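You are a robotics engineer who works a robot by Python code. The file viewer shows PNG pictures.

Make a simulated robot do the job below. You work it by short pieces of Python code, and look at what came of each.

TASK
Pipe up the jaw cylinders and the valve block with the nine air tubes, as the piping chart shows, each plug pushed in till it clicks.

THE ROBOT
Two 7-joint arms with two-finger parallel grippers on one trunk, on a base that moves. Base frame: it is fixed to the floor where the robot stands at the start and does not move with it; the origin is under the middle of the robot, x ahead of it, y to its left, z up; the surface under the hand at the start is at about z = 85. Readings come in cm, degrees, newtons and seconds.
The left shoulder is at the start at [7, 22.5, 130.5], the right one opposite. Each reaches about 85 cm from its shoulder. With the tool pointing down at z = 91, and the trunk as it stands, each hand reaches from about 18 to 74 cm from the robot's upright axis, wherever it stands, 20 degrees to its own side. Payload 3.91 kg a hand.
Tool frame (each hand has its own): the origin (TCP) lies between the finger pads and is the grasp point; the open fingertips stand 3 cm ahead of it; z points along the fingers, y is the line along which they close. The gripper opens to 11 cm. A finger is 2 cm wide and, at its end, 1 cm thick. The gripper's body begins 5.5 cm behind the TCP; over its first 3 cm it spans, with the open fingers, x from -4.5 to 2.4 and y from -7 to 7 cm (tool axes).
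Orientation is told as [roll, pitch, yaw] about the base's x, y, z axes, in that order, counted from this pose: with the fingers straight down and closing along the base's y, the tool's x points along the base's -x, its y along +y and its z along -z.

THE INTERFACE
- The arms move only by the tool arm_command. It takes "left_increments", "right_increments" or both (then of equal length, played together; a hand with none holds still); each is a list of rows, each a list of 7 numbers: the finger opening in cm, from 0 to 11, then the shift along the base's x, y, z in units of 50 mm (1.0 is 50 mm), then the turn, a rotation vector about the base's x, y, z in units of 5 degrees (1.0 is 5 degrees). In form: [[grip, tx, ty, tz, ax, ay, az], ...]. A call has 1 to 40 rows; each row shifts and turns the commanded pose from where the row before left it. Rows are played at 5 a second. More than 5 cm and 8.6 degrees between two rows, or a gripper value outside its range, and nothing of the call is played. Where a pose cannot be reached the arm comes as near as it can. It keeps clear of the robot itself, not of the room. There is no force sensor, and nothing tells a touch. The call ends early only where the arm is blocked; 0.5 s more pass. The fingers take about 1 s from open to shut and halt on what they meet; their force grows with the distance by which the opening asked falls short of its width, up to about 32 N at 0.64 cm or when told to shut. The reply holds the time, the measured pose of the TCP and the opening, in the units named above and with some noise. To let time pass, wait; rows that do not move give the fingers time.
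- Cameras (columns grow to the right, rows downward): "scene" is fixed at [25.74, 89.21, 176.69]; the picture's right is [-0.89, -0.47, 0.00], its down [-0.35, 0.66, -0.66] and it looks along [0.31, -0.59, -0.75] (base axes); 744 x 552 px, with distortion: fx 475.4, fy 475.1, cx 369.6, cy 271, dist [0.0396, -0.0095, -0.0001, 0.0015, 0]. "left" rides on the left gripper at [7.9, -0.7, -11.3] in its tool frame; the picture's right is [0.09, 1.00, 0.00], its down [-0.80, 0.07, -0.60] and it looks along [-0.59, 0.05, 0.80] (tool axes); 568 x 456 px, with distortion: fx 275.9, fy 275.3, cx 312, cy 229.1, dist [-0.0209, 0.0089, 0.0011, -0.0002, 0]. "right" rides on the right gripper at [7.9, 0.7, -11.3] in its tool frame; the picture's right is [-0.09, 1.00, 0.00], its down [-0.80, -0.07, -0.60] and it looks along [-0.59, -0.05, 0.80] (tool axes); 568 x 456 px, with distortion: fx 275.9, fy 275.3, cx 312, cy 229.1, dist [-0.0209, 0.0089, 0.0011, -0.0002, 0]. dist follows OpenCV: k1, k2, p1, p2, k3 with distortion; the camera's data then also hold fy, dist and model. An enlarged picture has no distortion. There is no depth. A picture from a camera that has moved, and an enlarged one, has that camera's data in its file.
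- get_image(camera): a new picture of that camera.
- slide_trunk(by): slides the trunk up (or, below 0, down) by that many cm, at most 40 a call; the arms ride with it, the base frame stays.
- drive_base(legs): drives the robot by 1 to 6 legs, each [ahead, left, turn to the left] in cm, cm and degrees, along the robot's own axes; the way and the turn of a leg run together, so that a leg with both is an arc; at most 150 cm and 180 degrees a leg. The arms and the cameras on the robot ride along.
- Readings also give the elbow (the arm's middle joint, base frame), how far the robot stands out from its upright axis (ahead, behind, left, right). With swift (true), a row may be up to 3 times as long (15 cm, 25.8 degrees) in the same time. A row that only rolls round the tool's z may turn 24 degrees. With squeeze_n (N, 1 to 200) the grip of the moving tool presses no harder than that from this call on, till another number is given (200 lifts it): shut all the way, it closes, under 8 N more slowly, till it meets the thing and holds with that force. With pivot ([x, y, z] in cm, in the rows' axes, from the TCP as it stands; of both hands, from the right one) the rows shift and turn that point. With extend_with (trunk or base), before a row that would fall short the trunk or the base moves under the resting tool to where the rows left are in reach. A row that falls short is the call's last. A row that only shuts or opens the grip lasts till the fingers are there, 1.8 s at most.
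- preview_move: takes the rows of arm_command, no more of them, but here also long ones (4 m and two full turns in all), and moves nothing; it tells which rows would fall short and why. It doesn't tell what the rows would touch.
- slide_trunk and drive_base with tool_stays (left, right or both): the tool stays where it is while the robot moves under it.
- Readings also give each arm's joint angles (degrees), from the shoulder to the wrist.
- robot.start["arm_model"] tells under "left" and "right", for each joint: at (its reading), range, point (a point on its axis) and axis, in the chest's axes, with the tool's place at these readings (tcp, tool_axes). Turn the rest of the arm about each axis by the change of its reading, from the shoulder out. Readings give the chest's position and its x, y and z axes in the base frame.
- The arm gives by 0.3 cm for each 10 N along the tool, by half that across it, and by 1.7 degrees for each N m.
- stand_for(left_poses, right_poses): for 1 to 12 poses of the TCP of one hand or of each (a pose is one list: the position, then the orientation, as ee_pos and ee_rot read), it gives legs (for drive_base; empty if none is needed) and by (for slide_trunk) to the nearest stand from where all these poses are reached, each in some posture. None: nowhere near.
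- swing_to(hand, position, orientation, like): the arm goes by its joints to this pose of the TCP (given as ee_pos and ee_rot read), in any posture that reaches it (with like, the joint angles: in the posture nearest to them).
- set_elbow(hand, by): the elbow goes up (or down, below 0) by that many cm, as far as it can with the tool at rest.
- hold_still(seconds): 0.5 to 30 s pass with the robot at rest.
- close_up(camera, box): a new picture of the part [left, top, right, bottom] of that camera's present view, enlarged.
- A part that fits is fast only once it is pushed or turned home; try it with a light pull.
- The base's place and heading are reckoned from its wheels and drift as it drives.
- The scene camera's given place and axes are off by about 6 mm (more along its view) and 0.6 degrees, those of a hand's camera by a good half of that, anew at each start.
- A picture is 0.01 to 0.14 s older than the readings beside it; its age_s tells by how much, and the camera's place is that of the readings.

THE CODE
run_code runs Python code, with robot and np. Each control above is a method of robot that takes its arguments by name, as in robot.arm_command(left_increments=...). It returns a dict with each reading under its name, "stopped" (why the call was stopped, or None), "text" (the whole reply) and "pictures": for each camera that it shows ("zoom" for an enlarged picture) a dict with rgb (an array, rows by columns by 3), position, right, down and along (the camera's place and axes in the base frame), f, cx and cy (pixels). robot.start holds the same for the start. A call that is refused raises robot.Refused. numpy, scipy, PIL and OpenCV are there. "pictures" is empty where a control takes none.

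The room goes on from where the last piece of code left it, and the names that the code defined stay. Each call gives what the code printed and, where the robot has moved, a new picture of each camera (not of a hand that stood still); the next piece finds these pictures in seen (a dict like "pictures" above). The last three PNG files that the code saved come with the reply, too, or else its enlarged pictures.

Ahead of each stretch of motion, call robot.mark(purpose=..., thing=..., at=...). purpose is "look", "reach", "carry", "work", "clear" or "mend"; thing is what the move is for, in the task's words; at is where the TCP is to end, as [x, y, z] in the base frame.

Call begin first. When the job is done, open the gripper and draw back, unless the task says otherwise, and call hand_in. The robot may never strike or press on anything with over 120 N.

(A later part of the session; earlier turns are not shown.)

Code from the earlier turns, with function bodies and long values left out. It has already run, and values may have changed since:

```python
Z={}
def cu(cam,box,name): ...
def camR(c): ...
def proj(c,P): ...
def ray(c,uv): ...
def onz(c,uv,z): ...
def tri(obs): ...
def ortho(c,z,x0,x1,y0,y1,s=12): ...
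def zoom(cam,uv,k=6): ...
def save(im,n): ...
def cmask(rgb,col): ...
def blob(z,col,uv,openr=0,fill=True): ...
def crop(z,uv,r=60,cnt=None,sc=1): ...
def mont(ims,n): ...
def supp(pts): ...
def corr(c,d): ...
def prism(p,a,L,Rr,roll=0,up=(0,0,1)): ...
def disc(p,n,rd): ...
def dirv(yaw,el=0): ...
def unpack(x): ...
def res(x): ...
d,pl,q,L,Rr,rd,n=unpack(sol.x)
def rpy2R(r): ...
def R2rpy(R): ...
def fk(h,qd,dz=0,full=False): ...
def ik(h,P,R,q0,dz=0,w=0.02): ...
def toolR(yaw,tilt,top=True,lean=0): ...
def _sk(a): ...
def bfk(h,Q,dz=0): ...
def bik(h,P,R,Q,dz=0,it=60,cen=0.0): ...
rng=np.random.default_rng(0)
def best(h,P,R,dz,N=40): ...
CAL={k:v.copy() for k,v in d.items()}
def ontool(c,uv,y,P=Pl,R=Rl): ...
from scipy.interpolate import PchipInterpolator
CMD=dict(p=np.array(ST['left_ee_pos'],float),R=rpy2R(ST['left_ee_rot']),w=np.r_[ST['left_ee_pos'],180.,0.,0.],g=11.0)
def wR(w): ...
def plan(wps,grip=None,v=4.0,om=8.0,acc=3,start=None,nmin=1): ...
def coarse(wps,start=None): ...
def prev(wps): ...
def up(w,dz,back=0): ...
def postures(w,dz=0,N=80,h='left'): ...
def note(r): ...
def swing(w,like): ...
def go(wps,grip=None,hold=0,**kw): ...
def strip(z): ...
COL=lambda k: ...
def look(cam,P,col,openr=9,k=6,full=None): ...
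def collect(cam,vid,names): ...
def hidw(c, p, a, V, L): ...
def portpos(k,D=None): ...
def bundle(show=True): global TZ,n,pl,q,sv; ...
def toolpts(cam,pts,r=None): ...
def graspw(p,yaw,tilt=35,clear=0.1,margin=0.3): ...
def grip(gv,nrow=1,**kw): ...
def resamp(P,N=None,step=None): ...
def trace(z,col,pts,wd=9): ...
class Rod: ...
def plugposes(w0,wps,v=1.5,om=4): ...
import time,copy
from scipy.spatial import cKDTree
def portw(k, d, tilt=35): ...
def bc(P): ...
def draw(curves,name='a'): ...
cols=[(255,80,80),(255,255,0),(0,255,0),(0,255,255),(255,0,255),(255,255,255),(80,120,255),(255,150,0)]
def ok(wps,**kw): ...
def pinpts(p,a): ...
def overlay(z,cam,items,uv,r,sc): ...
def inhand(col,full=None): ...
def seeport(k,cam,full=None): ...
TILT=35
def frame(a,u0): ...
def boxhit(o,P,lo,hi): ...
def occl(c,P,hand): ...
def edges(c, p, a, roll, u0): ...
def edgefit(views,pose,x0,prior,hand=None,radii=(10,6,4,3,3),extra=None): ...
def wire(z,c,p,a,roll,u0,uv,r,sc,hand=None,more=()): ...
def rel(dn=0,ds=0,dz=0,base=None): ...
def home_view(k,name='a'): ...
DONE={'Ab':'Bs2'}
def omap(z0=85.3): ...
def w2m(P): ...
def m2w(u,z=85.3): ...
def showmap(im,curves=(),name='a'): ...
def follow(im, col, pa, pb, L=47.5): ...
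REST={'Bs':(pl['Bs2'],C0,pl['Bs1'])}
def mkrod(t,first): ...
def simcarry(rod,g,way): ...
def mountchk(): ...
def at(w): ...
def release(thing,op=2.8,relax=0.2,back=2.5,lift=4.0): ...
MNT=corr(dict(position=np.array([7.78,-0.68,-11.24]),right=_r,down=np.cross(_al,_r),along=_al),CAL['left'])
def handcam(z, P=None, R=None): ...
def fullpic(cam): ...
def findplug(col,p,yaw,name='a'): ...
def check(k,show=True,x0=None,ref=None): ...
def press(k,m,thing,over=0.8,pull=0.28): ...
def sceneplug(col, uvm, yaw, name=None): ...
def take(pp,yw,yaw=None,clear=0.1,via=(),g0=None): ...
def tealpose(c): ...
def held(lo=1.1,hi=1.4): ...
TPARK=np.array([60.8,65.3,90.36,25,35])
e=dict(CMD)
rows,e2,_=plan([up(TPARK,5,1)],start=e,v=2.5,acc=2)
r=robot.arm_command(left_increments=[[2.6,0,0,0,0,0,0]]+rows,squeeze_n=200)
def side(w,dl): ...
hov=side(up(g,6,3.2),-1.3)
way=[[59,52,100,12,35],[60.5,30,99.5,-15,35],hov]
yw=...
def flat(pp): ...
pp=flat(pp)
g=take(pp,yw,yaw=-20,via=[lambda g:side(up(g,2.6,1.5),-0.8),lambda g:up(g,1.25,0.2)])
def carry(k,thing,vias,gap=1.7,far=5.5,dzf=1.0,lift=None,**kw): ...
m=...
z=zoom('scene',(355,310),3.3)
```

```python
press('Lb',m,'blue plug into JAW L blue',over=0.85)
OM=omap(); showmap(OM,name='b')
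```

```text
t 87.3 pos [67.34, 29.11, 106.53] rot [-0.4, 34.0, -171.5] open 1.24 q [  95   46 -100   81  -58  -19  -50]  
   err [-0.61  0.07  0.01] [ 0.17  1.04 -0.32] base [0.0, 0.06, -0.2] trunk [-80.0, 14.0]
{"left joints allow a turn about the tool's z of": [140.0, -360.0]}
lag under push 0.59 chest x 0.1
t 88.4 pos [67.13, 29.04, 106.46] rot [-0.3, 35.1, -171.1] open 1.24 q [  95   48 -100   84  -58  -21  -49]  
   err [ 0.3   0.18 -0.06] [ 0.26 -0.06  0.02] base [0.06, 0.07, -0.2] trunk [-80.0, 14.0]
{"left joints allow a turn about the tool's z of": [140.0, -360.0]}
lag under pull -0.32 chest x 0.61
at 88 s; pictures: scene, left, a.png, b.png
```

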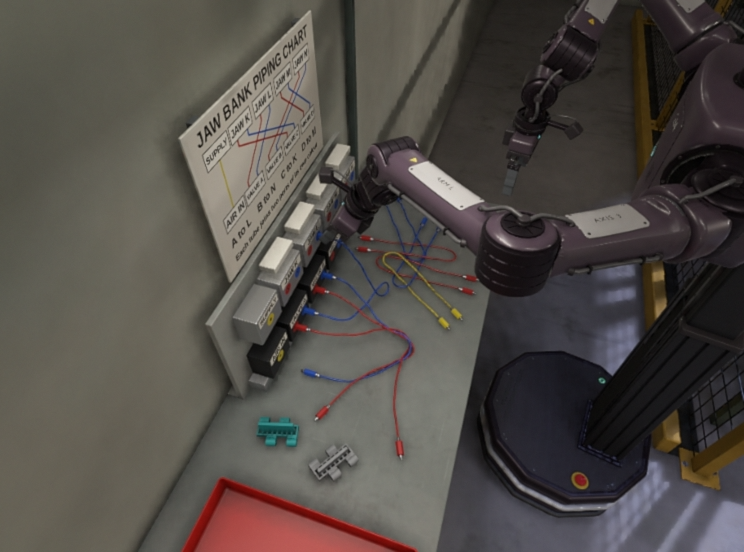

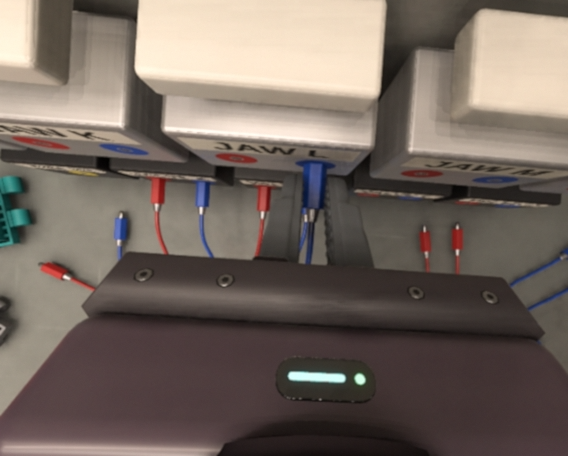

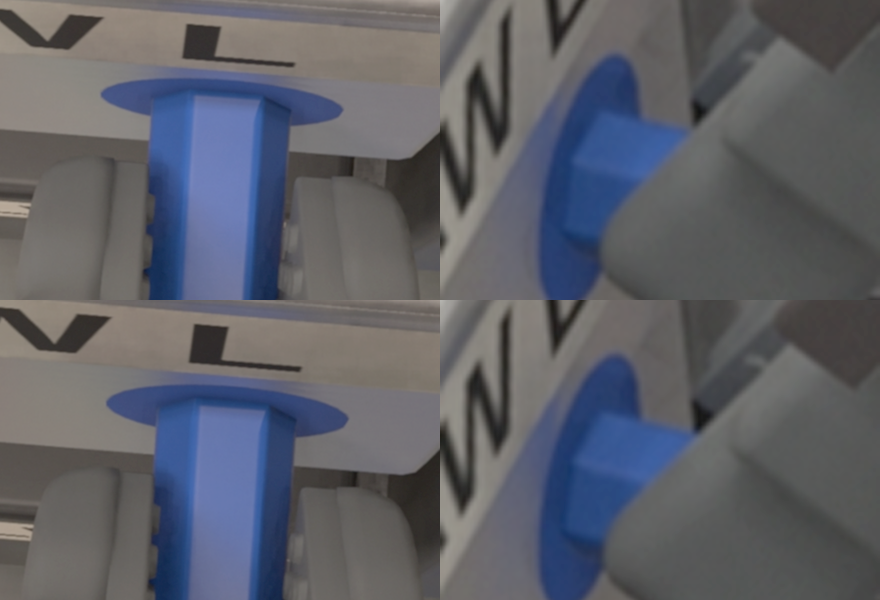

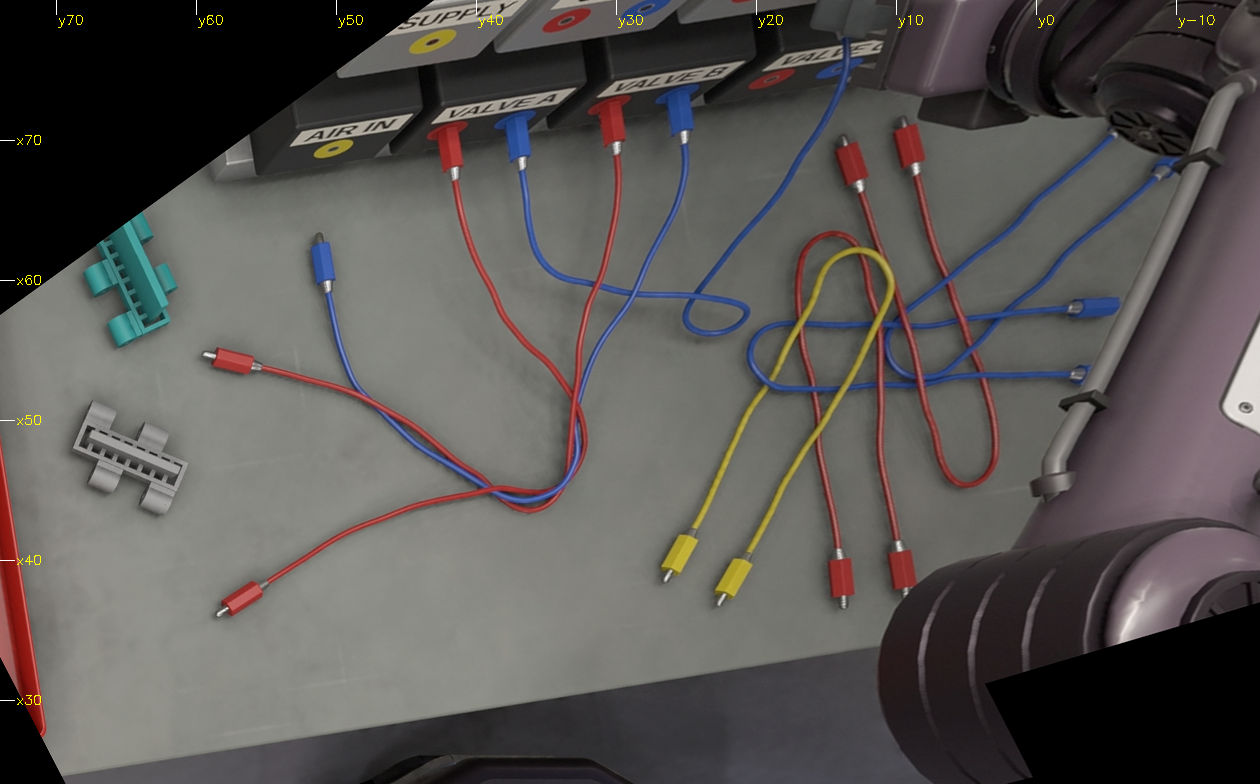

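```python
DONE['Lb']='Bs1'
pl['Rc2']=sceneplug('R',[37.2,56.8],124)
pl['Rd1']=sceneplug('R',[54.2,57.3],82); pl['Bc1']=sceneplug('B',[61.3,51],5)
g=graspw(*pl['Rc2']); out=rel(-2.3,0,4)
for yaw in (pl['Rc2'][1],pl['Rc2'][1]-10):
    g=graspw(pl['Rc2'][0],yaw); print(yaw,ok([out,[50,46,107,65,35],up(g,4.5),g,up(g,4),[46,46,104,65,35],up(portw('Lr',5.5),1),portw('Lr',-1)]))
postures(g);
z=zoom('scene',(392,360),6); save(z['rgb'],'a')
```

```text
scene plug [37.24 56.83 85.56] 122.8 cost 1.7 d,s [-28.489  50.275]
scene plug [54.16 57.52 85.56] 77.7 cost 2.0 d,s [-11.668  48.301]
scene plug [61.11 51.07 85.56] 7.9 cost 2.8 d,s [-5.818 40.843]
122.8479939983338 True
112.8479939983338 True
[ -6  33  10  90  -1 -98 -76] 17 [  7.  39. 106.]
[ -4  32  14  89 -20 -98 -63] 17 [  7.  39. 105.]
[ -5  36   3  89  22 -99 -93] 16 [  7.  40. 106.]
[ -2  30  18  88 -36 -99 -51] 16 [  8.  38. 105.]
[ 89  -7 130  89  19  16 116] 16 [ 37.  20. 129.]
[ 78 -13 114  88  35  12 128] 10 [ 36.  17. 124.]
at 88 s; pictures: scene, a.png
```

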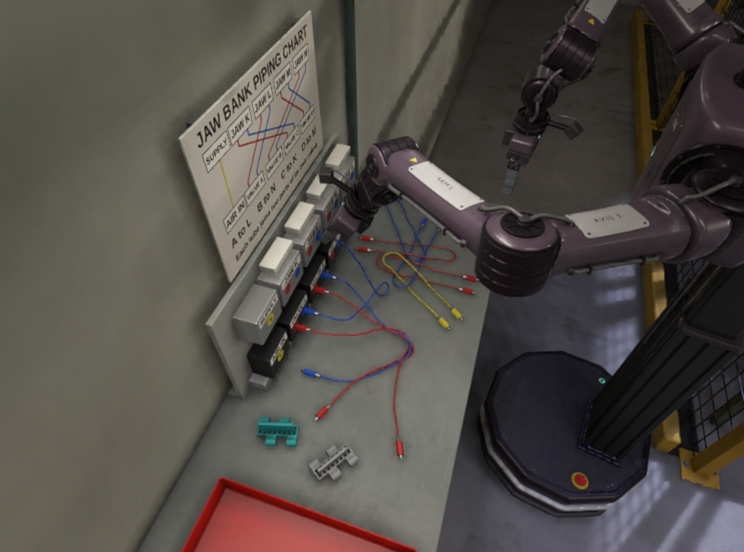

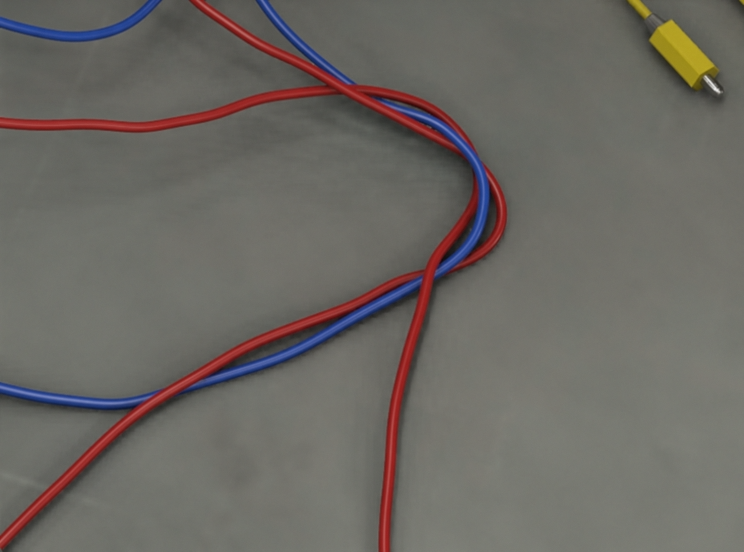

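```python
release('blue plug in JAW L blue',relax=0.3,back=2.3)
g=graspw(pl['Rc2'][0],120); robot.mark(purpose='reach',thing='first red air tube, second plug',at=at(g))
go([[50,45,106,62,35],up(g,4.5)],grip=3.1,hold=1)
pp,yw,cost=findplug('R',*pl['Rc2']); pp=flat(pp)
```

```text
t 90.7 pos [64.88, 28.72, 110.5] rot [-0.2, 35.1, -171.1] open 2.84 q [ 98  51 -98  90 -64 -21 -46]  
   err [ 0.03  0.17 -0.02] [ 0.18 -0.07 -0.04] base [0.02, 0.06, -0.2] trunk [-80.0, 14.0]
{"left joints allow a turn about the tool's z of": [140.0, -230.0]}
t 94.6 pos [38.07, 55.66, 92.67] rot [0.1, 35.2, -60.0] open 3.15 q [  98   60 -135   82  -81  -13   53]  
   err [0.06 0.17 0.04] [ 0.21  0.03 -0.06] base [0.02, 0.06, -0.2] trunk [-80.0, 14.0]
{"left joints allow a turn about the tool's z of": [220.0, -120.0]}
plug [37.22 56.61 85.53] yaw 122.7 moved [-0.02 -0.22 -0.03] cost 1.2
at 95 s; pictures: scene, left, a.png
```

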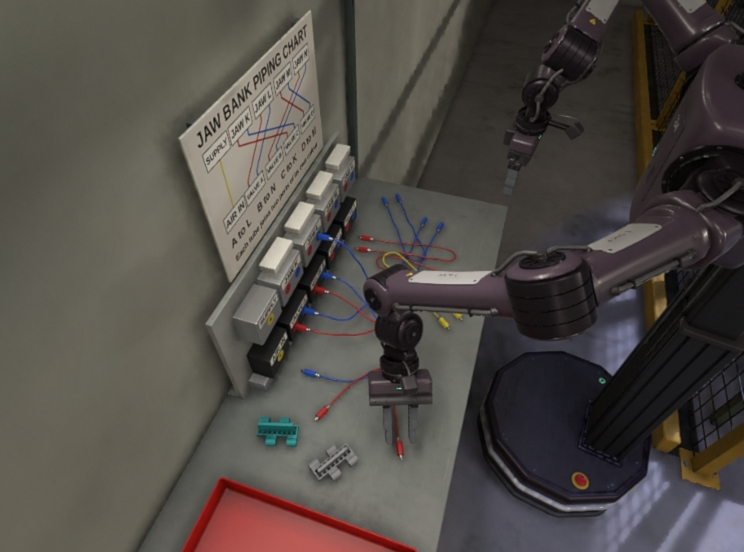

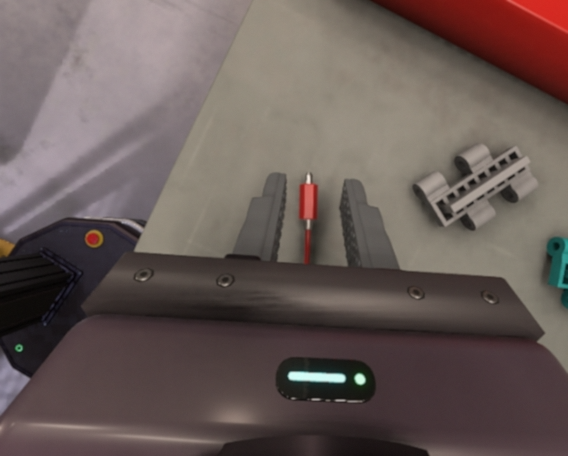

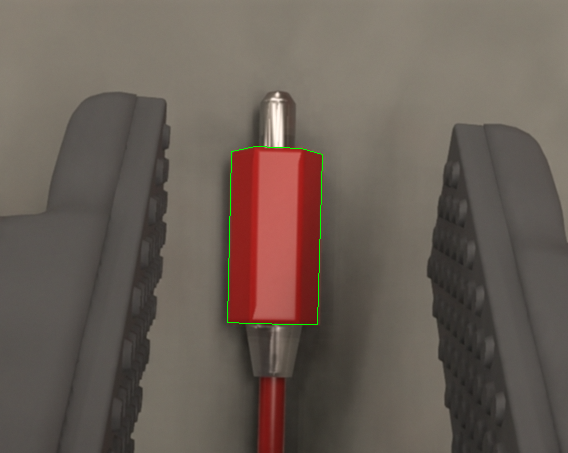

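```python
g=take(pp,yw,yaw=121)
if held():
    m=carry('Lr','first red air tube, second plug to JAW L red',[[45,46,102,68,35],[54.5,35.5,107,20,35]],gap=1.8,far=5,dzf=0.5)
    z=zoom('scene',(355,330),3.0); save(z['rgb'],'b')
```

```text
t 96.3 pos [38.07, 55.45, 88.04] rot [-0.1, 35.2, -59.3] open 1.24 q [  90   56 -134   75  -75  -11   54]  
   err [ 0.02  0.2  -0.09] [ 0.13  0.17 -0.24] base [0.02, 0.06, -0.2] trunk [-80.0, 14.0]
{"left joints allow a turn about the tool's z of": [230.0, -120.0]}
t 100.5 pos [65.21, 33.6, 106.47] rot [0.0, 35.0, -171.1] open 1.24 q [ 108   53 -119   89  -50  -14  -47]  
   err [ 0.11  0.18 -0.02] [ 0.    0.   -0.15] base [0.02, 0.06, -0.2] trunk [-80.0, 14.0]
{"left joints allow a turn about the tool's z of": [130.0, -240.0]}
hand shift [0.05 0.17] scene port px [0.1 0.5]
in hand [fwd,left,up,yaw,pitch,roll] [ 0.04 -0.07 -0.04  0.01  3.62 -0.45] alts [(0.1, -33), (0.07, -31), (0.1, -33), (0.1, -30)]
tip-port [n,s,z] [-0.81  0.1   0.05] shoulder gap 1.71 axis yaw,el 0.0 3.6
at 101 s; pictures: scene, left, a.png, b.png
```

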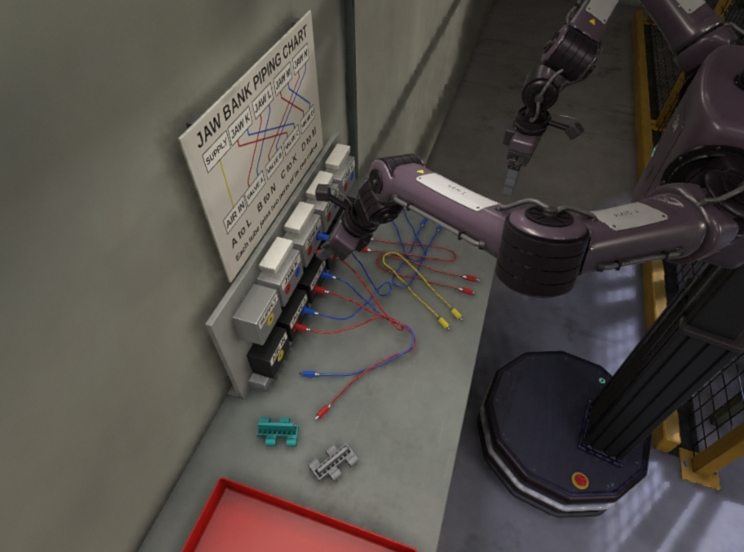

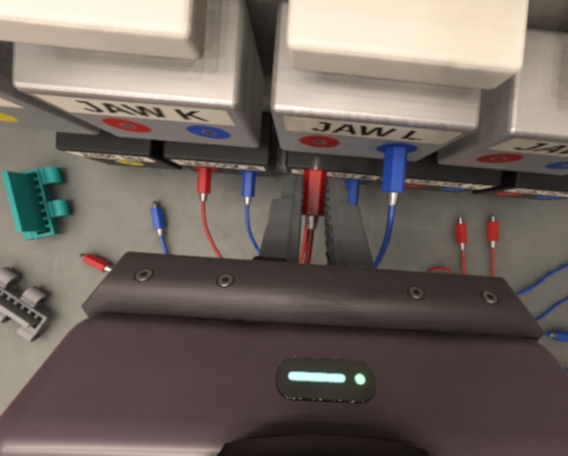

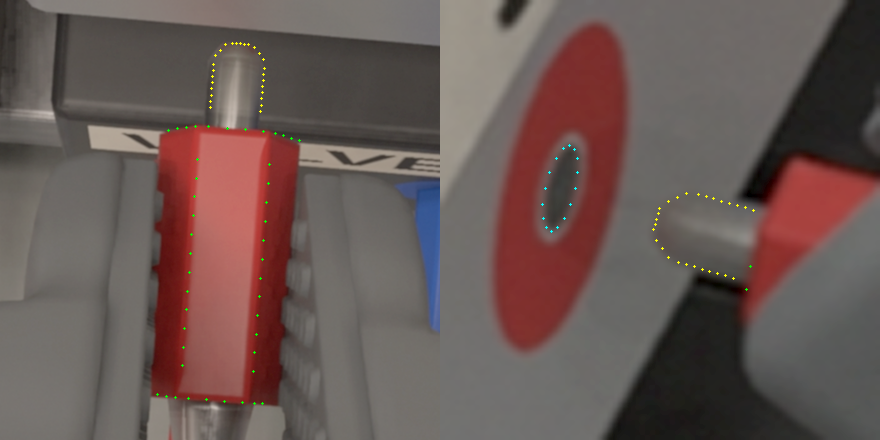

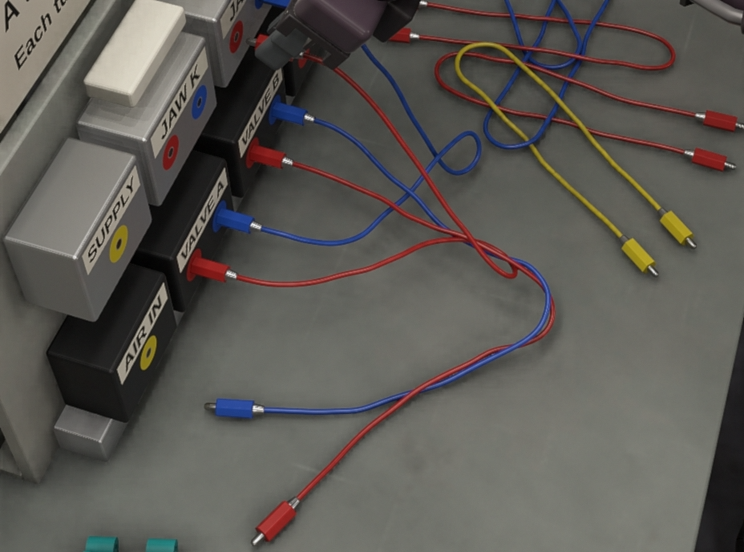

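```python
press('Lr',m,'red plug into JAW L red',over=0.85)
OM=omap(); showmap(OM,name='b')
```

```text
t 102.5 pos [66.89, 33.83, 106.45] rot [-0.1, 34.1, -171.0] open 1.24 q [ 106   49 -118   82  -50  -10  -49]  
   err [-0.76  0.11  0.  ] [-0.06  0.9   0.01] base [0.0, 0.06, -0.2] trunk [-80.0, 14.0]
{"left joints allow a turn about the tool's z of": [130.0, -240.0]}
lag under push 0.73 chest x 0.08
t 103.3 pos [66.84, 33.82, 106.4] rot [0.1, 35.1, -171.0] open 1.24 q [ 107   50 -120   85  -49  -12  -48]  
   err [ 0.31  0.27 -0.05] [-0.07 -0.11 -0.11] base [0.06, 0.07, -0.2] trunk [-80.0, 14.0]
{"left joints allow a turn about the tool's z of": [130.0, -240.0]}
lag under pull -0.35 chest x 0.75
at 103 s; pictures: scene, left, a.png, b.png
```

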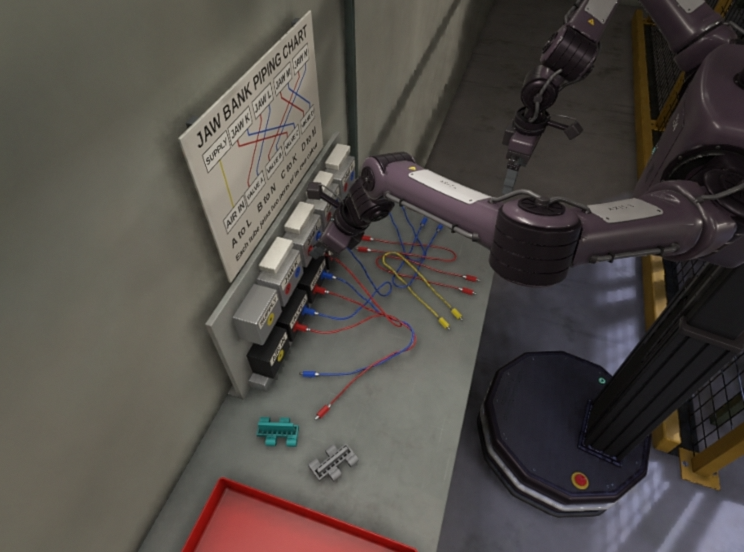

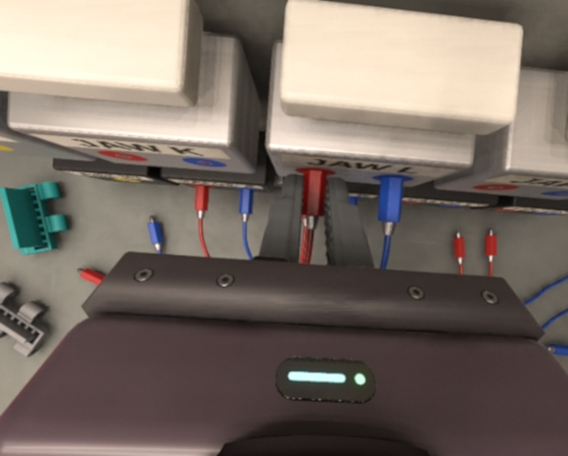

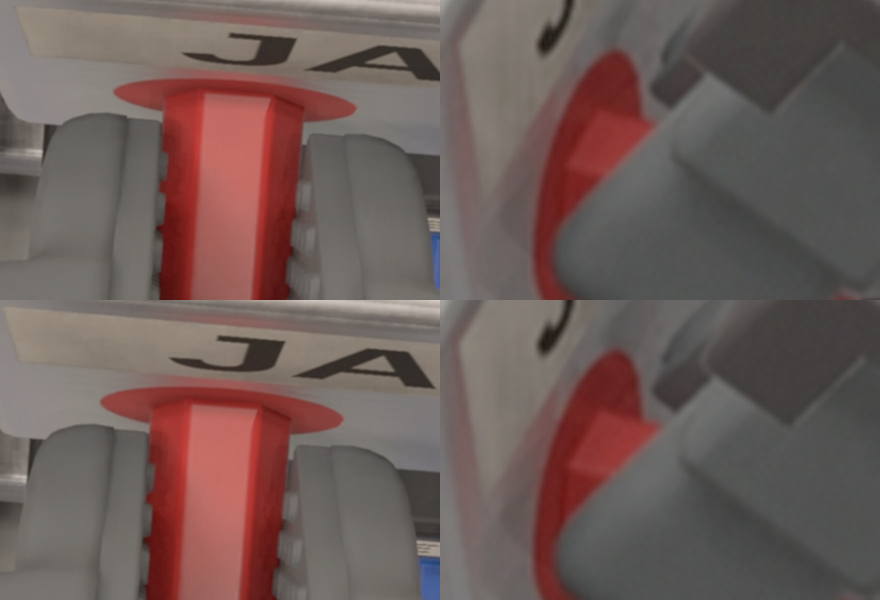

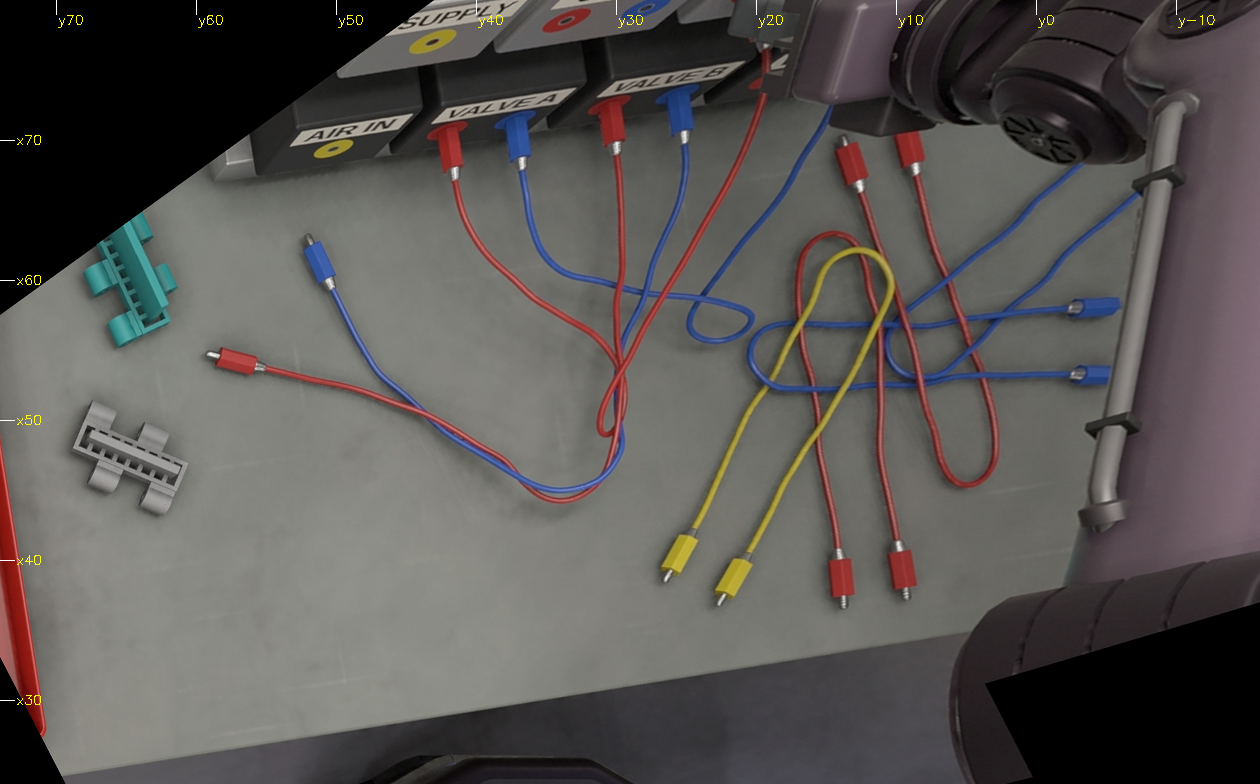

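```python
DONE['Lr']='Rc2'
pl['Y1']=sceneplug('Y',[40.5,26.4],150); pl['Y2']=sceneplug('Y',[38.7,21.8],150)
pl['Ra1']=sceneplug('R',[38.7,14.1],185); pl['Ra2']=sceneplug('R',[39.3,9.6],190)
REST['Y']=(pl['Y1'],follow(OM,'Y',pl['Y1'],pl['Y2']),pl['Y2'])
def simpath(rod,pts,st=1.5):
    r_=copy.deepcopy(rod); W=np.array([np.r_[r_.p,pts[0]]]+[np.array(p,float) for p in pts[1:]])
    seg=np.maximum(np.linalg.norm(np.diff(W[:,:3],axis=0),axis=1)/st,np.abs(np.diff(W[:,3]))/4)+1e-3
    f=PchipInterpolator(np.r_[0,np.cumsum(seg)],W); r_.follow([(w[:3],w[3]) for w in f(np.linspace(0,seg.sum(),int(seg.sum())+2))]); return r_
cur=[]
for first,pts,c in [(0,[150,[40,28,90,145],[36,46,91,110],[35,58,89,100],[35,59,85.6,100]],cols[0]),
  (0,[150,[39,28,92,145],[33,48,96,105],[34,64,92,90],[34.5,64,85.6,90]],cols[1]),
  (0,[150,[39,28,92,145],[33,45,100,100],[36,58,96,70],[38,58,85.6,70]],cols[2]),
  (1,[150,[38,24,92,145],[34,46,96,110],[35,58,90,100],[35,59,85.6,100]],cols[3]),
  (0,[150,[38,28,95,145],[33,45,104,110],[34,60,98,100],[35,58,85.6,100]],cols[4])]:
    r_=simpath(mkrod('Y',first),pts); print(r_.free()); cur.append((r_.X.copy(),c))
showmap(OM,cur)
```

```text
scene plug [40.35 25.72 85.56] 149.7 cost 5.0 d,s [-30.297  19.072]
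scene plug [38.66 21.88 85.56] 149.2 cost 3.5 d,s [-32.572  15.544]
scene plug [38.72 14.18 85.56] 185.0 cost 4.1 d,s [-33.719   7.924]
scene plug [39.28  9.84 85.56] 189.9 cost 3.5 d,s [-33.841   3.553]
(array([33.9, 19.1, 85.5]), -139, 3)
(array([34.1, 18.8, 85.5]), -112, 3)
(array([35. , 17.7, 85.5]), -118, 3)
(array([40.4, 50.9, 85.5]), 113, 3)
(array([34.1, 16.9, 85.5]), -103, 3)
at 103 s; pictures: a.png
```

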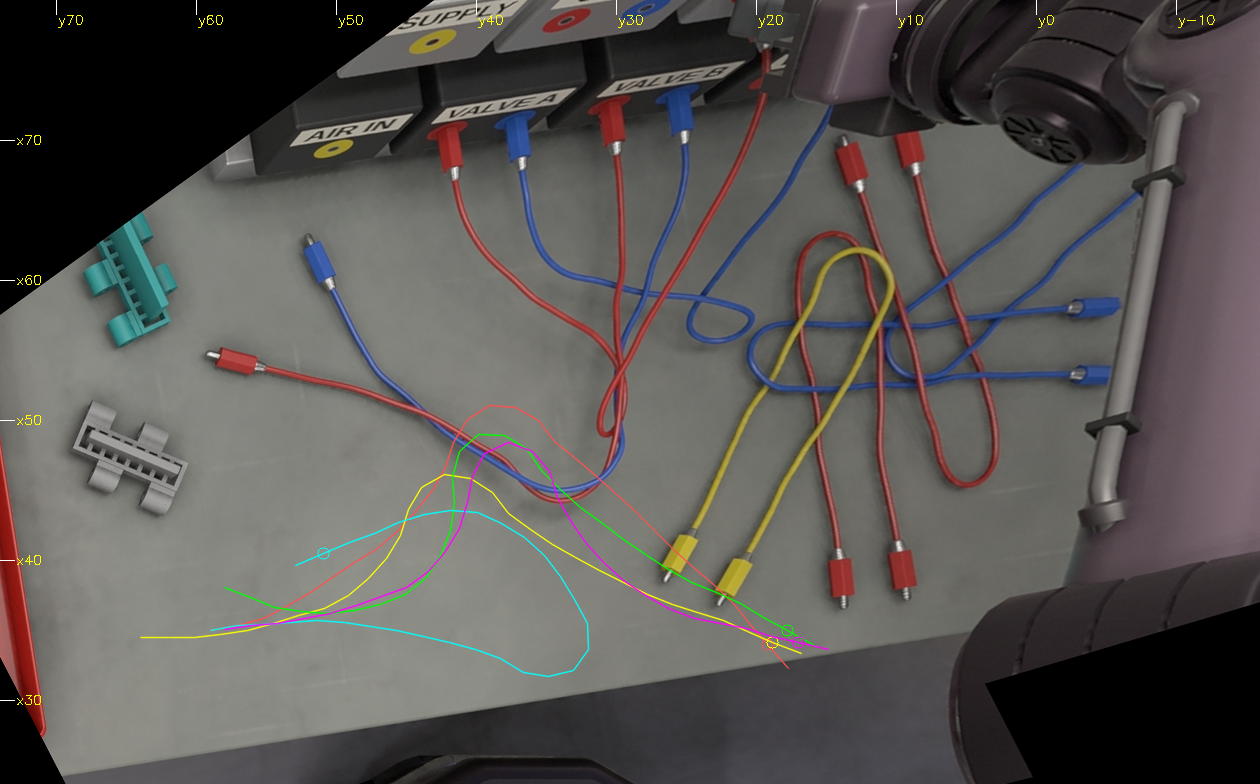

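```python
cur=[]
P=[[150,[38.5,24,91,145],[36,44,94,110],[37,58,89,100],[37,59,85.6,100]],
   [150,[38.5,24,92,140],[37,42,96,105],[37,58,91,100],[37,60,85.6,100]],
   [150,[38,23,92,135],[35,36,95,105],[35,56,92,100],[36,60,85.6,105]]]
for pts,c in zip(P,cols):
  for l3,wp,mu in [(830,10,.8),(700,15,.8),(1000,8,.7)]:
    rod=mkrod('Y',1); rod.setp(l3,wp,mu); r_=simpath(rod,pts); print(r_.free(),'min x',r_.X[:,0].min().round(1)); cur.append((r_.X.copy(),c))
showmap(OM,cur)
```

```text
(array([30.3, 34.1, 85.5]), -144, 3) min x 28.5
(array([38.3, 26.9, 85.5]), -111, 2) min x 37.0
(array([26.7, 38.3, 85.6]), -163, 3) min x 24.6
(array([50.4, 45.8, 85.5]), 66, 3) min x 30.6
(array([49.5, 41. , 85.5]), 74, 2) min x 30.4
(array([27.6, 49.3, 85.6]), 168, 3) min x 25.4
(array([49.4, 44.5, 85.5]), 61, 3) min x 28.7
(array([49.3, 38. , 85.5]), 52, 2) min x 27.5
(array([42.6, 55.2, 85.6]), 91, 3) min x 32.0
at 103 s; pictures: a.png
```

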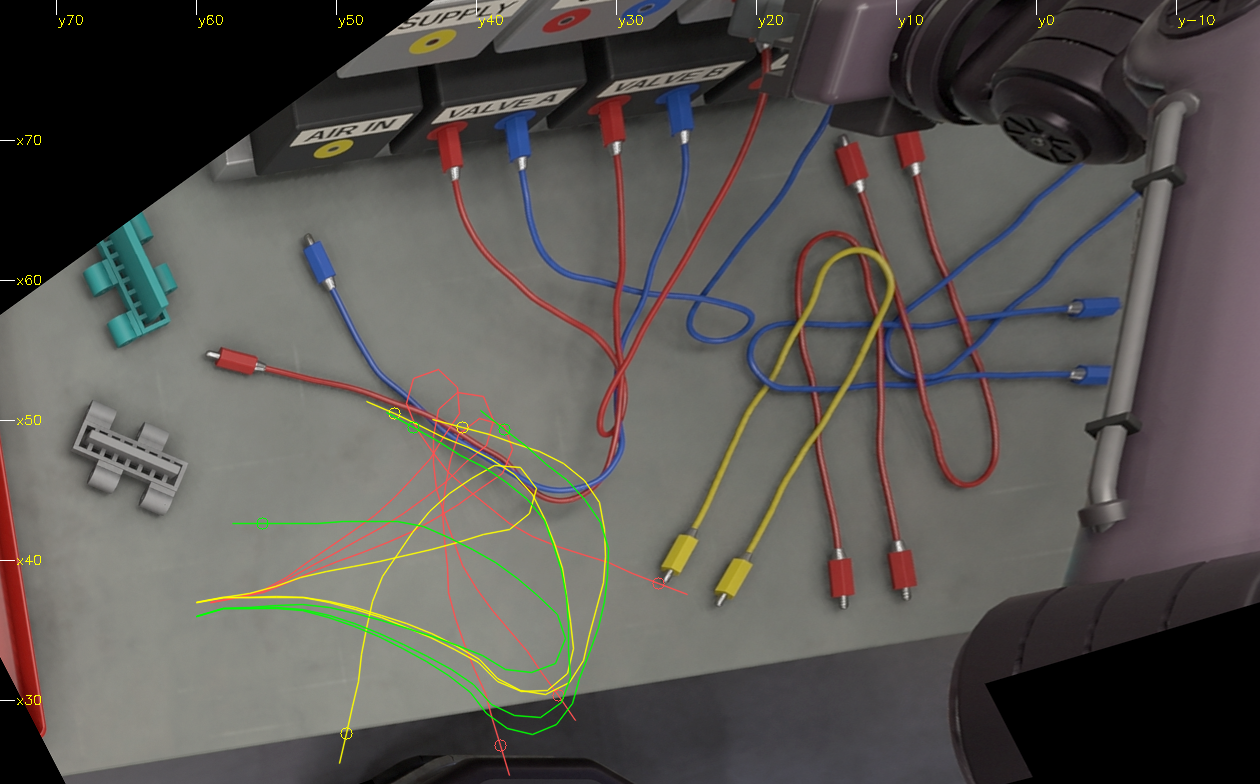

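```python
t0=time.time(); resl=[]
def ypath(h,xm,ym,yawm,xf,yf,yawf): return [150,[40.5,26.5,85.6+h*.45,146],[xm,ym,85.6+h,yawm],[xf,yf-2.5,90.5,yawf],[xf,yf,85.6,yawf]]
for i in range(26):
    prm=(rng.uniform(10,32),rng.uniform(36,48),rng.uniform(32,52),rng.uniform(80,140),rng.uniform(33,38),rng.uniform(60,65),rng.uniform(75,115))
    r_=simpath(mkrod('Y',0),ypath(*prm),2.0); b=bc(r_.X); resl.append((prm,r_.X.copy())); print(i,np.round(prm),r_.free(),'d range',(-b[:,0]).min().round(1),(-b[:,0]).max().round(1))
print(time.time()-t0)
```

```text
0 [ 25.  43.  40. 105.  37.  60. 101.] (array([38.8, 18.1, 85.5]), -105, 3) d range 16.1 33.9
1 [15. 44. 47. 92. 36. 62. 84.] (array([37. , 19.5, 85.5]), -130, 3) d range 17.1 36.2
2 [27. 43. 47. 82. 36. 63. 83.] (array([38.5, 18.2, 85.5]), -87, 3) d range 20.9 33.6
3 [ 17.  40.  37. 126.  36.  60.  93.] (array([35.9, 18.7, 85.5]), -133, 3) d range 17.0 37.5
4 [ 27.  44.  41. 135.  36.  62. 110.] (array([38.8, 19.4, 85.5]), -106, 3) d range 16.2 33.7
5 [ 17.  43.  39. 133.  33.  63.  96.] (array([38. , 19.4, 85.5]), -121, 3) d range 18.5 35.0
6 [ 31.  38.  39. 133.  35.  63.  83.] (array([38.4, 19.3, 85.5]), -86, 3) d range 21.2 33.5
7 [ 22.  42.  50. 134.  34.  65. 110.] (array([39. , 19.5, 85.5]), -110, 3) d range 18.6 33.7
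8 [ 11.  36.  42.  82.  35.  61. 114.] (array([32.3, 18.3, 85.5]), -134, 3) d range 19.6 41.1
9 [ 22.  36.  47. 110.  35.  64.  96.] (array([38. , 18.3, 85.5]), -98, 3) d range 20.0 34.4
10 [ 29.  41.  35. 121.  36.  63.  91.] (array([38.1, 19. , 85.5]), -101, 3) d range 18.5 34.3
11 [26. 40. 46. 83. 34. 64. 91.] (array([38. , 18.2, 85.5]), -84, 3) d range 22.5 33.9
12 [ 28.  42.  37. 122.  34.  64.  99.] (array([38.4, 19. , 85.5]), -99, 3) d range 19.4 34.0
13 [ 19.  41.  34.  90.  36.  61. 105.] (array([34.1, 18.6, 85.5]), -133, 3) d range 18.3 39.3
14 [ 28.  45.  33. 112.  34.  61.  85.] (array([38. , 19.2, 85.5]), -121, 3) d range 17.6 35.1
15 [ 31.  48.  39. 112.  37.  63.  96.] (array([38.1, 20.3, 85.5]), -107, 3) d range 16.4 34.3
16 [12. 38. 38. 85. 36. 65. 99.] (array([32.9, 19. , 85.5]), -124, 3) d range 21.0 40.2
17 [ 14.  47.  49. 111.  34.  63.  76.] (array([37.5, 19.8, 85.5]), -120, 3) d range 19.4 35.4
18 [ 21.  44.  33. 129.  37.  65. 102.] (array([38.1, 19.7, 85.5]), -121, 3) d range 17.2 34.9
19 [ 30.  45.  46. 103.  36.  61.  88.] (array([38.2, 19.2, 85.5]), -99, 3) d range 18.2 34.2
20 [ 22.  47.  38. 106.  37.  61.  75.] (array([37.7, 19.3, 85.5]), -127, 3) d range 17.0 35.5
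21 [ 25.  38.  41. 124.  38.  64. 102.] (array([38.2, 18.1, 85.5]), -94, 3) d range 19.2 34.1
22 [ 22.  36.  35. 132.  36.  64.  82.] (array([37.2, 17.5, 85.5]), -116, 3) d range 19.7 36.0
23 [31. 45. 40. 90. 34. 63. 88.] (array([37.4, 19.3, 85.5]), -93, 3) d range 20.6 34.7
24 [13. 37. 46. 99. 36. 61. 84.] (array([35.4, 18.8, 85.5]), -130, 3) d range 18.3 37.9
25 [ 27.  43.  37.  96.  37.  61. 102.] (array([37.9, 18.4, 85.5]), -106, 3) d range 16.8 34.8
36.89815664291382
at 103 s; pictures: none, as the robot has not moved
```

```python
C=REST['Y'][1]; i=np.argmax(C@dirv(-30)); yb=C[i].copy(); print(yb)
yb=onz(corr(fullpic('scene'),CAL['scene']),proj(corr(fullpic('scene'),CAL['scene']),yb)[0],85.55); print(yb)
hov=np.array([yb[0],yb[1],93.5,60,0])
rest=[[54,17,105,70,0],[50,30,109,120,0],[41,39,106,165,0],[36,49,96,182,0],[35,57,88.1,185,0]]
print(ok([rel(-2.3,0,4),[60,22,110,30,20],up(hov,6),hov,up(hov,-5.1)]+rest))
```

```text
[61.859 11.61  85.3  ]
[61.762 11.823 85.55 ]
True
at 103 s; pictures: scene
```

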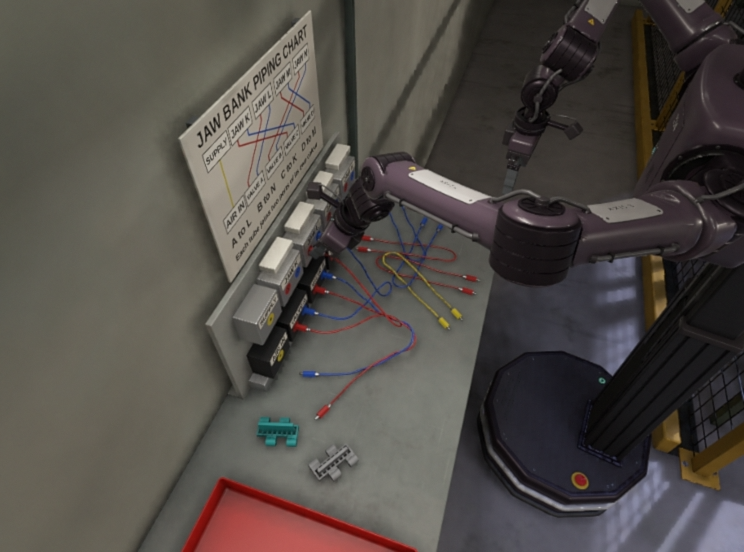

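```python
release('red plug in JAW L red',relax=0.3,back=2.3)
robot.mark(purpose='reach',thing='yellow air tube, by its bend',at=[61.8,11.8,88.4])
go([[60,22,110,28,22],[61,12.5,100,58,2],hov],grip=1.7,hold=1)
Z['h']=zoom('left',(312,170),3); save(Z['h']['rgb'],'a')
Z['s']=zoom('scene',(392,262),6); save(Z['s']['rgb'],'b')
```

```text
t 105.0 pos [64.69, 33.3, 110.43] rot [0.2, 35.1, -170.9] open 2.83 q [ 112   54 -118   91  -55  -12  -46]  
   err [ 0.13  0.07 -0.02] [-0.15 -0.12 -0.06] base [0.02, 0.06, -0.2] trunk [-80.0, 14.0]
{"left joints allow a turn about the tool's z of": [130.0, -230.0]}
t 108.2 pos [61.88, 11.96, 93.57] rot [0.0, 0.0, -120.0] open 1.76 q [  91    8 -121   49  -66   20   16]  
   err [0.12 0.14 0.07] [-0.  0.  0.] base [0.02, 0.06, -0.2] trunk [-80.0, 14.0]
{"left joints allow a turn about the tool's z of": [200.0, -180.0]}
at 108 s; pictures: scene, left, a.png, b.png
```

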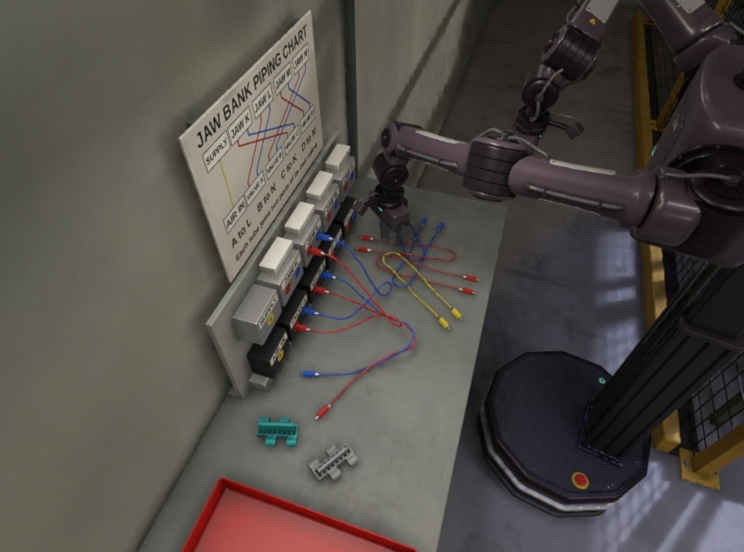

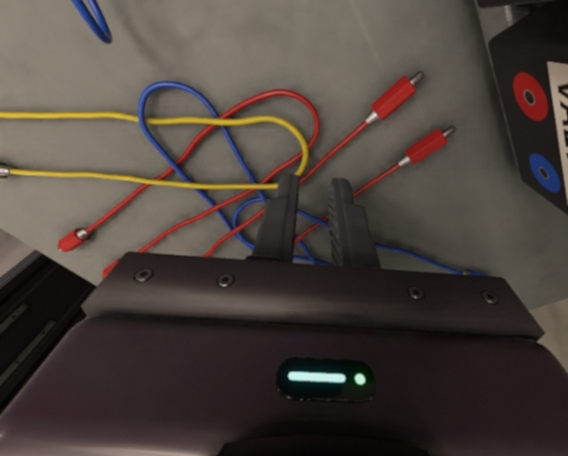

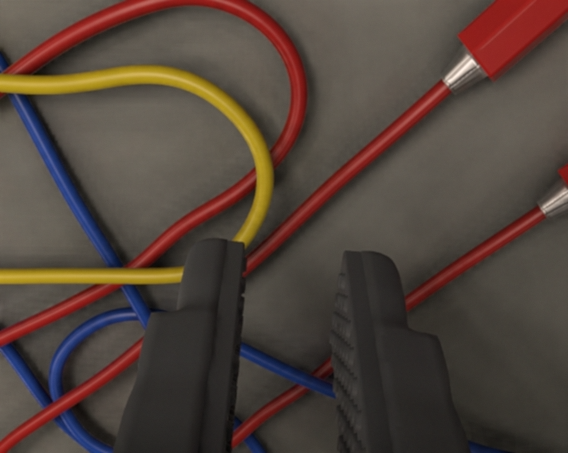

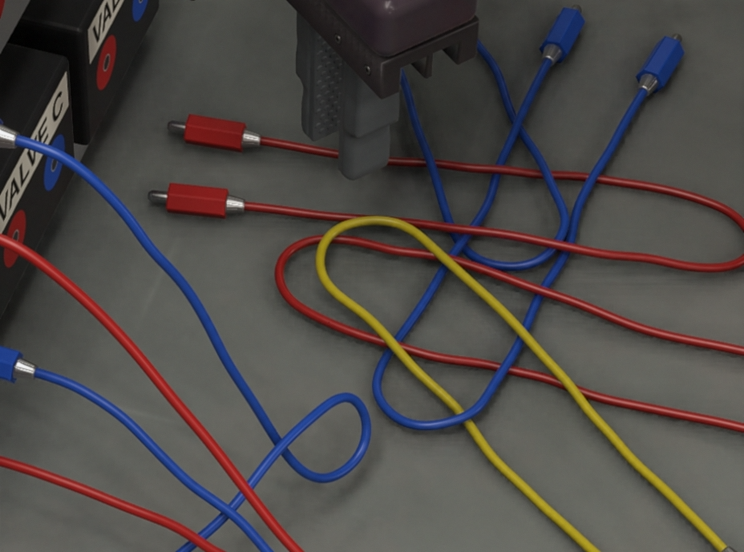

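```python
ch=corr(Z['h'],CAL['left']); cs=corr(Z['s'],CAL['scene']); ch2=handcam(Z['h']); print('cam vs cmd',ch['position']-ch2['position'])
def curve3(ca,A,cb,B,zr=(85,87)):
    T=cKDTree(resamp(B,step=.3)); out=[]
    for u in A:
        zz=np.arange(zr[0],zr[1],.01); o,v=ray(ca,u); P=o+np.outer((zz-o[2])/v[2],v); dd=T.query(proj(cb,P))[0]; j=dd.argmin(); out.append(np.r_[P[j],dd[j]])
    return np.array(out)
Yh=trace(Z['h'],'Y',[(30,82),(100,78),(170,76),(225,102),(257,145),(264,190),(250,230)],12); Ys=trace(Z['s'],'Y',[(400,345),(360,312),(325,280),(322,250),(345,225),(385,219),(430,243),(470,278)],8)
Y3=curve3(ch,Yh[::4],cs,Ys); print(Y3)
Rh=trace(Z['h'],'R',[(60,45),(150,8),(230,6),(283,45),(296,100),(283,148)],12); Rs=trace(Z['s'],'R',[(370,343),(310,315),(283,288),(283,260),(300,245),(320,240)],7)
print(curve3(ch,Rh[20::6],cs,Rs))
for u in [(262,170),(215,205),(290,232),(330,190)]: print(u,onz(ch,u,85.2))
```

```text
cam vs cmd [0.017 0.089 0.01 ]
[[57.57  16.811 85.79   0.039]
 [58.115 16.599 85.89   0.063]
 [58.647 16.406 85.94   0.046]
 [59.193 16.253 85.99   0.079]
 [59.734 16.102 86.05   0.079]
 [60.231 15.896 86.05   0.081]
 [60.658 15.599 85.95   0.042]
 [61.142 15.331 86.45   0.012]
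 [61.399 14.877 86.31   0.068]
 [61.601 14.4   86.32   0.037]
 [61.725 13.884 86.33   0.093]
 [61.711 13.33  86.33   0.064]
 [61.551 12.801 86.4    0.096]
 [61.204 12.323 86.41   0.139]
 [60.763 11.899 86.39   0.11 ]]
[[61.268 16.839 85.34   0.095]
 [61.943 16.469 85.1    0.059]
 [62.734 16.169 86.16   0.024]
 [63.053 15.443 85.8    0.044]
 [63.153 14.662 85.74   0.031]
 [62.906 13.876 85.69   0.061]
 [62.363 13.273 85.8    0.118]]
(262, 170) [61.347 12.623 85.2  ]
(215, 205) [59.863 12.307 85.2  ]
(290, 232) [61.281 10.833 85.2  ]
(330, 190) [62.669 11.439 85.2  ]
at 108 s; pictures: none, as the robot has not moved
```

```python
yp=np.array([61.5,12.75,0])-0.1*dirv(-30)-[.02,.09,0]; yg=np.r_[yp[:2],89.0,60,0]
go([up(yg,1.5),yg],v=2.0,acc=2,hold=1)
a_=zoom('left',(312,195),5)
grip(0,squeeze_n=20)
b_=zoom('left',(312,195),5); save(np.hstack([a_['rgb'],b_['rgb']]),'a')
z=zoom('scene',(388,258),6); save(z['rgb'],'b')
```

```text
t 109.6 pos [61.53, 12.86, 88.98] rot [0.0, -0.1, -120.0] open 1.76 q [  86    7 -122   45  -62   19   14]  
   err [ 0.14  0.15 -0.02] [-0.09  0.05  0.  ] base [0.02, 0.06, -0.2] trunk [-80.0, 14.0]
{"left joints allow a turn about the tool's z of": [200.0, -190.0]}
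t 110.8 pos [61.49, 12.87, 88.97] rot [-0.1, -0.1, -120.1] open 0.31 q [  86    7 -122   45  -62   19   14]  
   err [ 0.1   0.16 -0.03] [-0.04  0.14 -0.1 ] base [0.02, 0.06, -0.2] trunk [-80.0, 14.0]
{"left joints allow a turn about the tool's z of": [200.0, -190.0]}
at 111 s; pictures: scene, left, a.png, b.png
```

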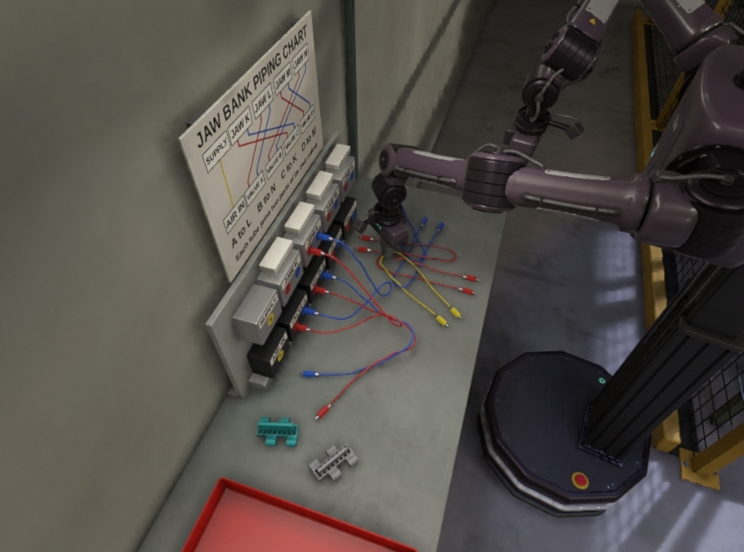

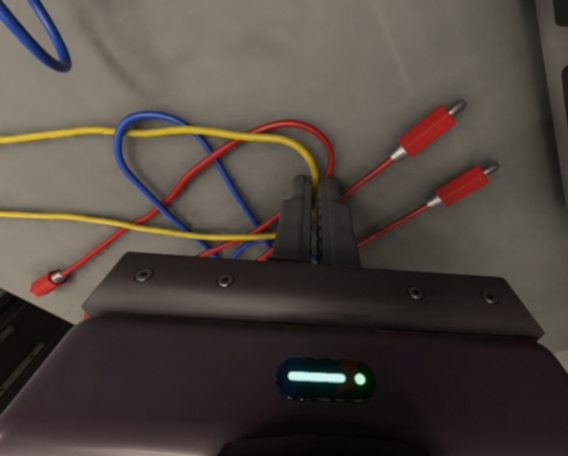

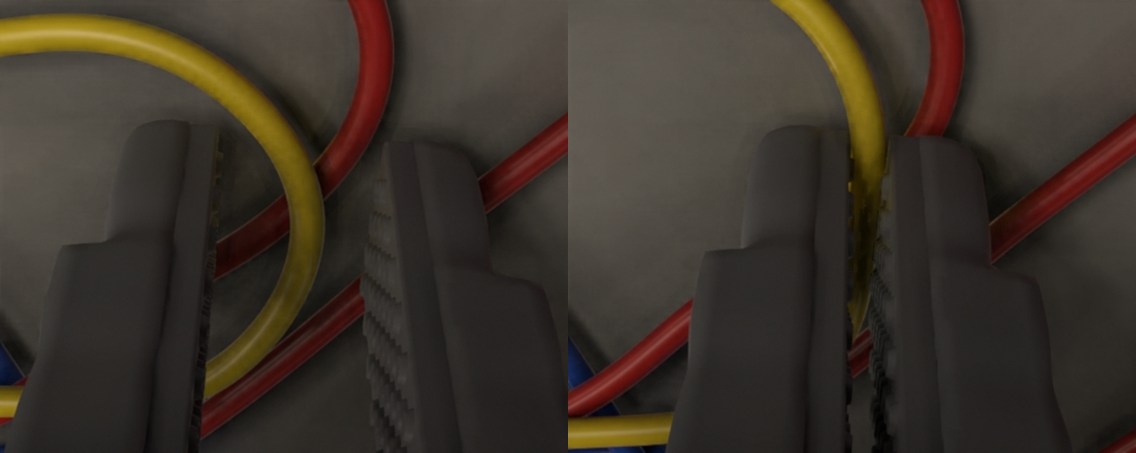

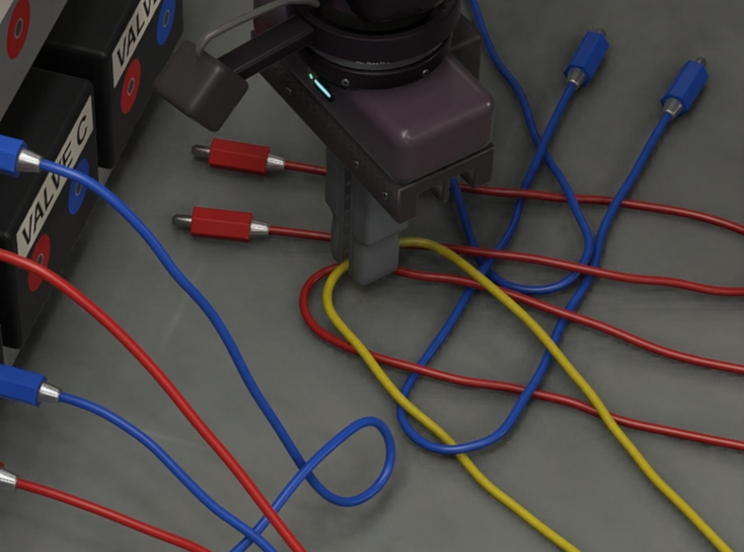

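```python
robot.mark(purpose='carry',thing='yellow air tube, off the heap to the front of the bench',at=[35,57,88.6])
way=[[61,12.9,96,60,0],[59.8,13.4,111,60,0]]
if ok(way):
    go(way,v=3.0,hold=1)
    z=zoom('scene',(400,260),3.5); save(z['rgb'],'a')
```

```text
t 113.4 pos [59.76, 13.55, 111.08] rot [-0.1, -0.1, -120.1] open 0.31 q [ 115   15 -124   68  -74   32   21]  
   err [-0.04  0.15  0.08] [-0.04  0.14 -0.1 ] base [0.02, 0.06, -0.2] trunk [-80.0, 14.0]
{"left joints allow a turn about the tool's z of": [210.0, -150.0]}
at 114 s; pictures: scene, left, a.png
```

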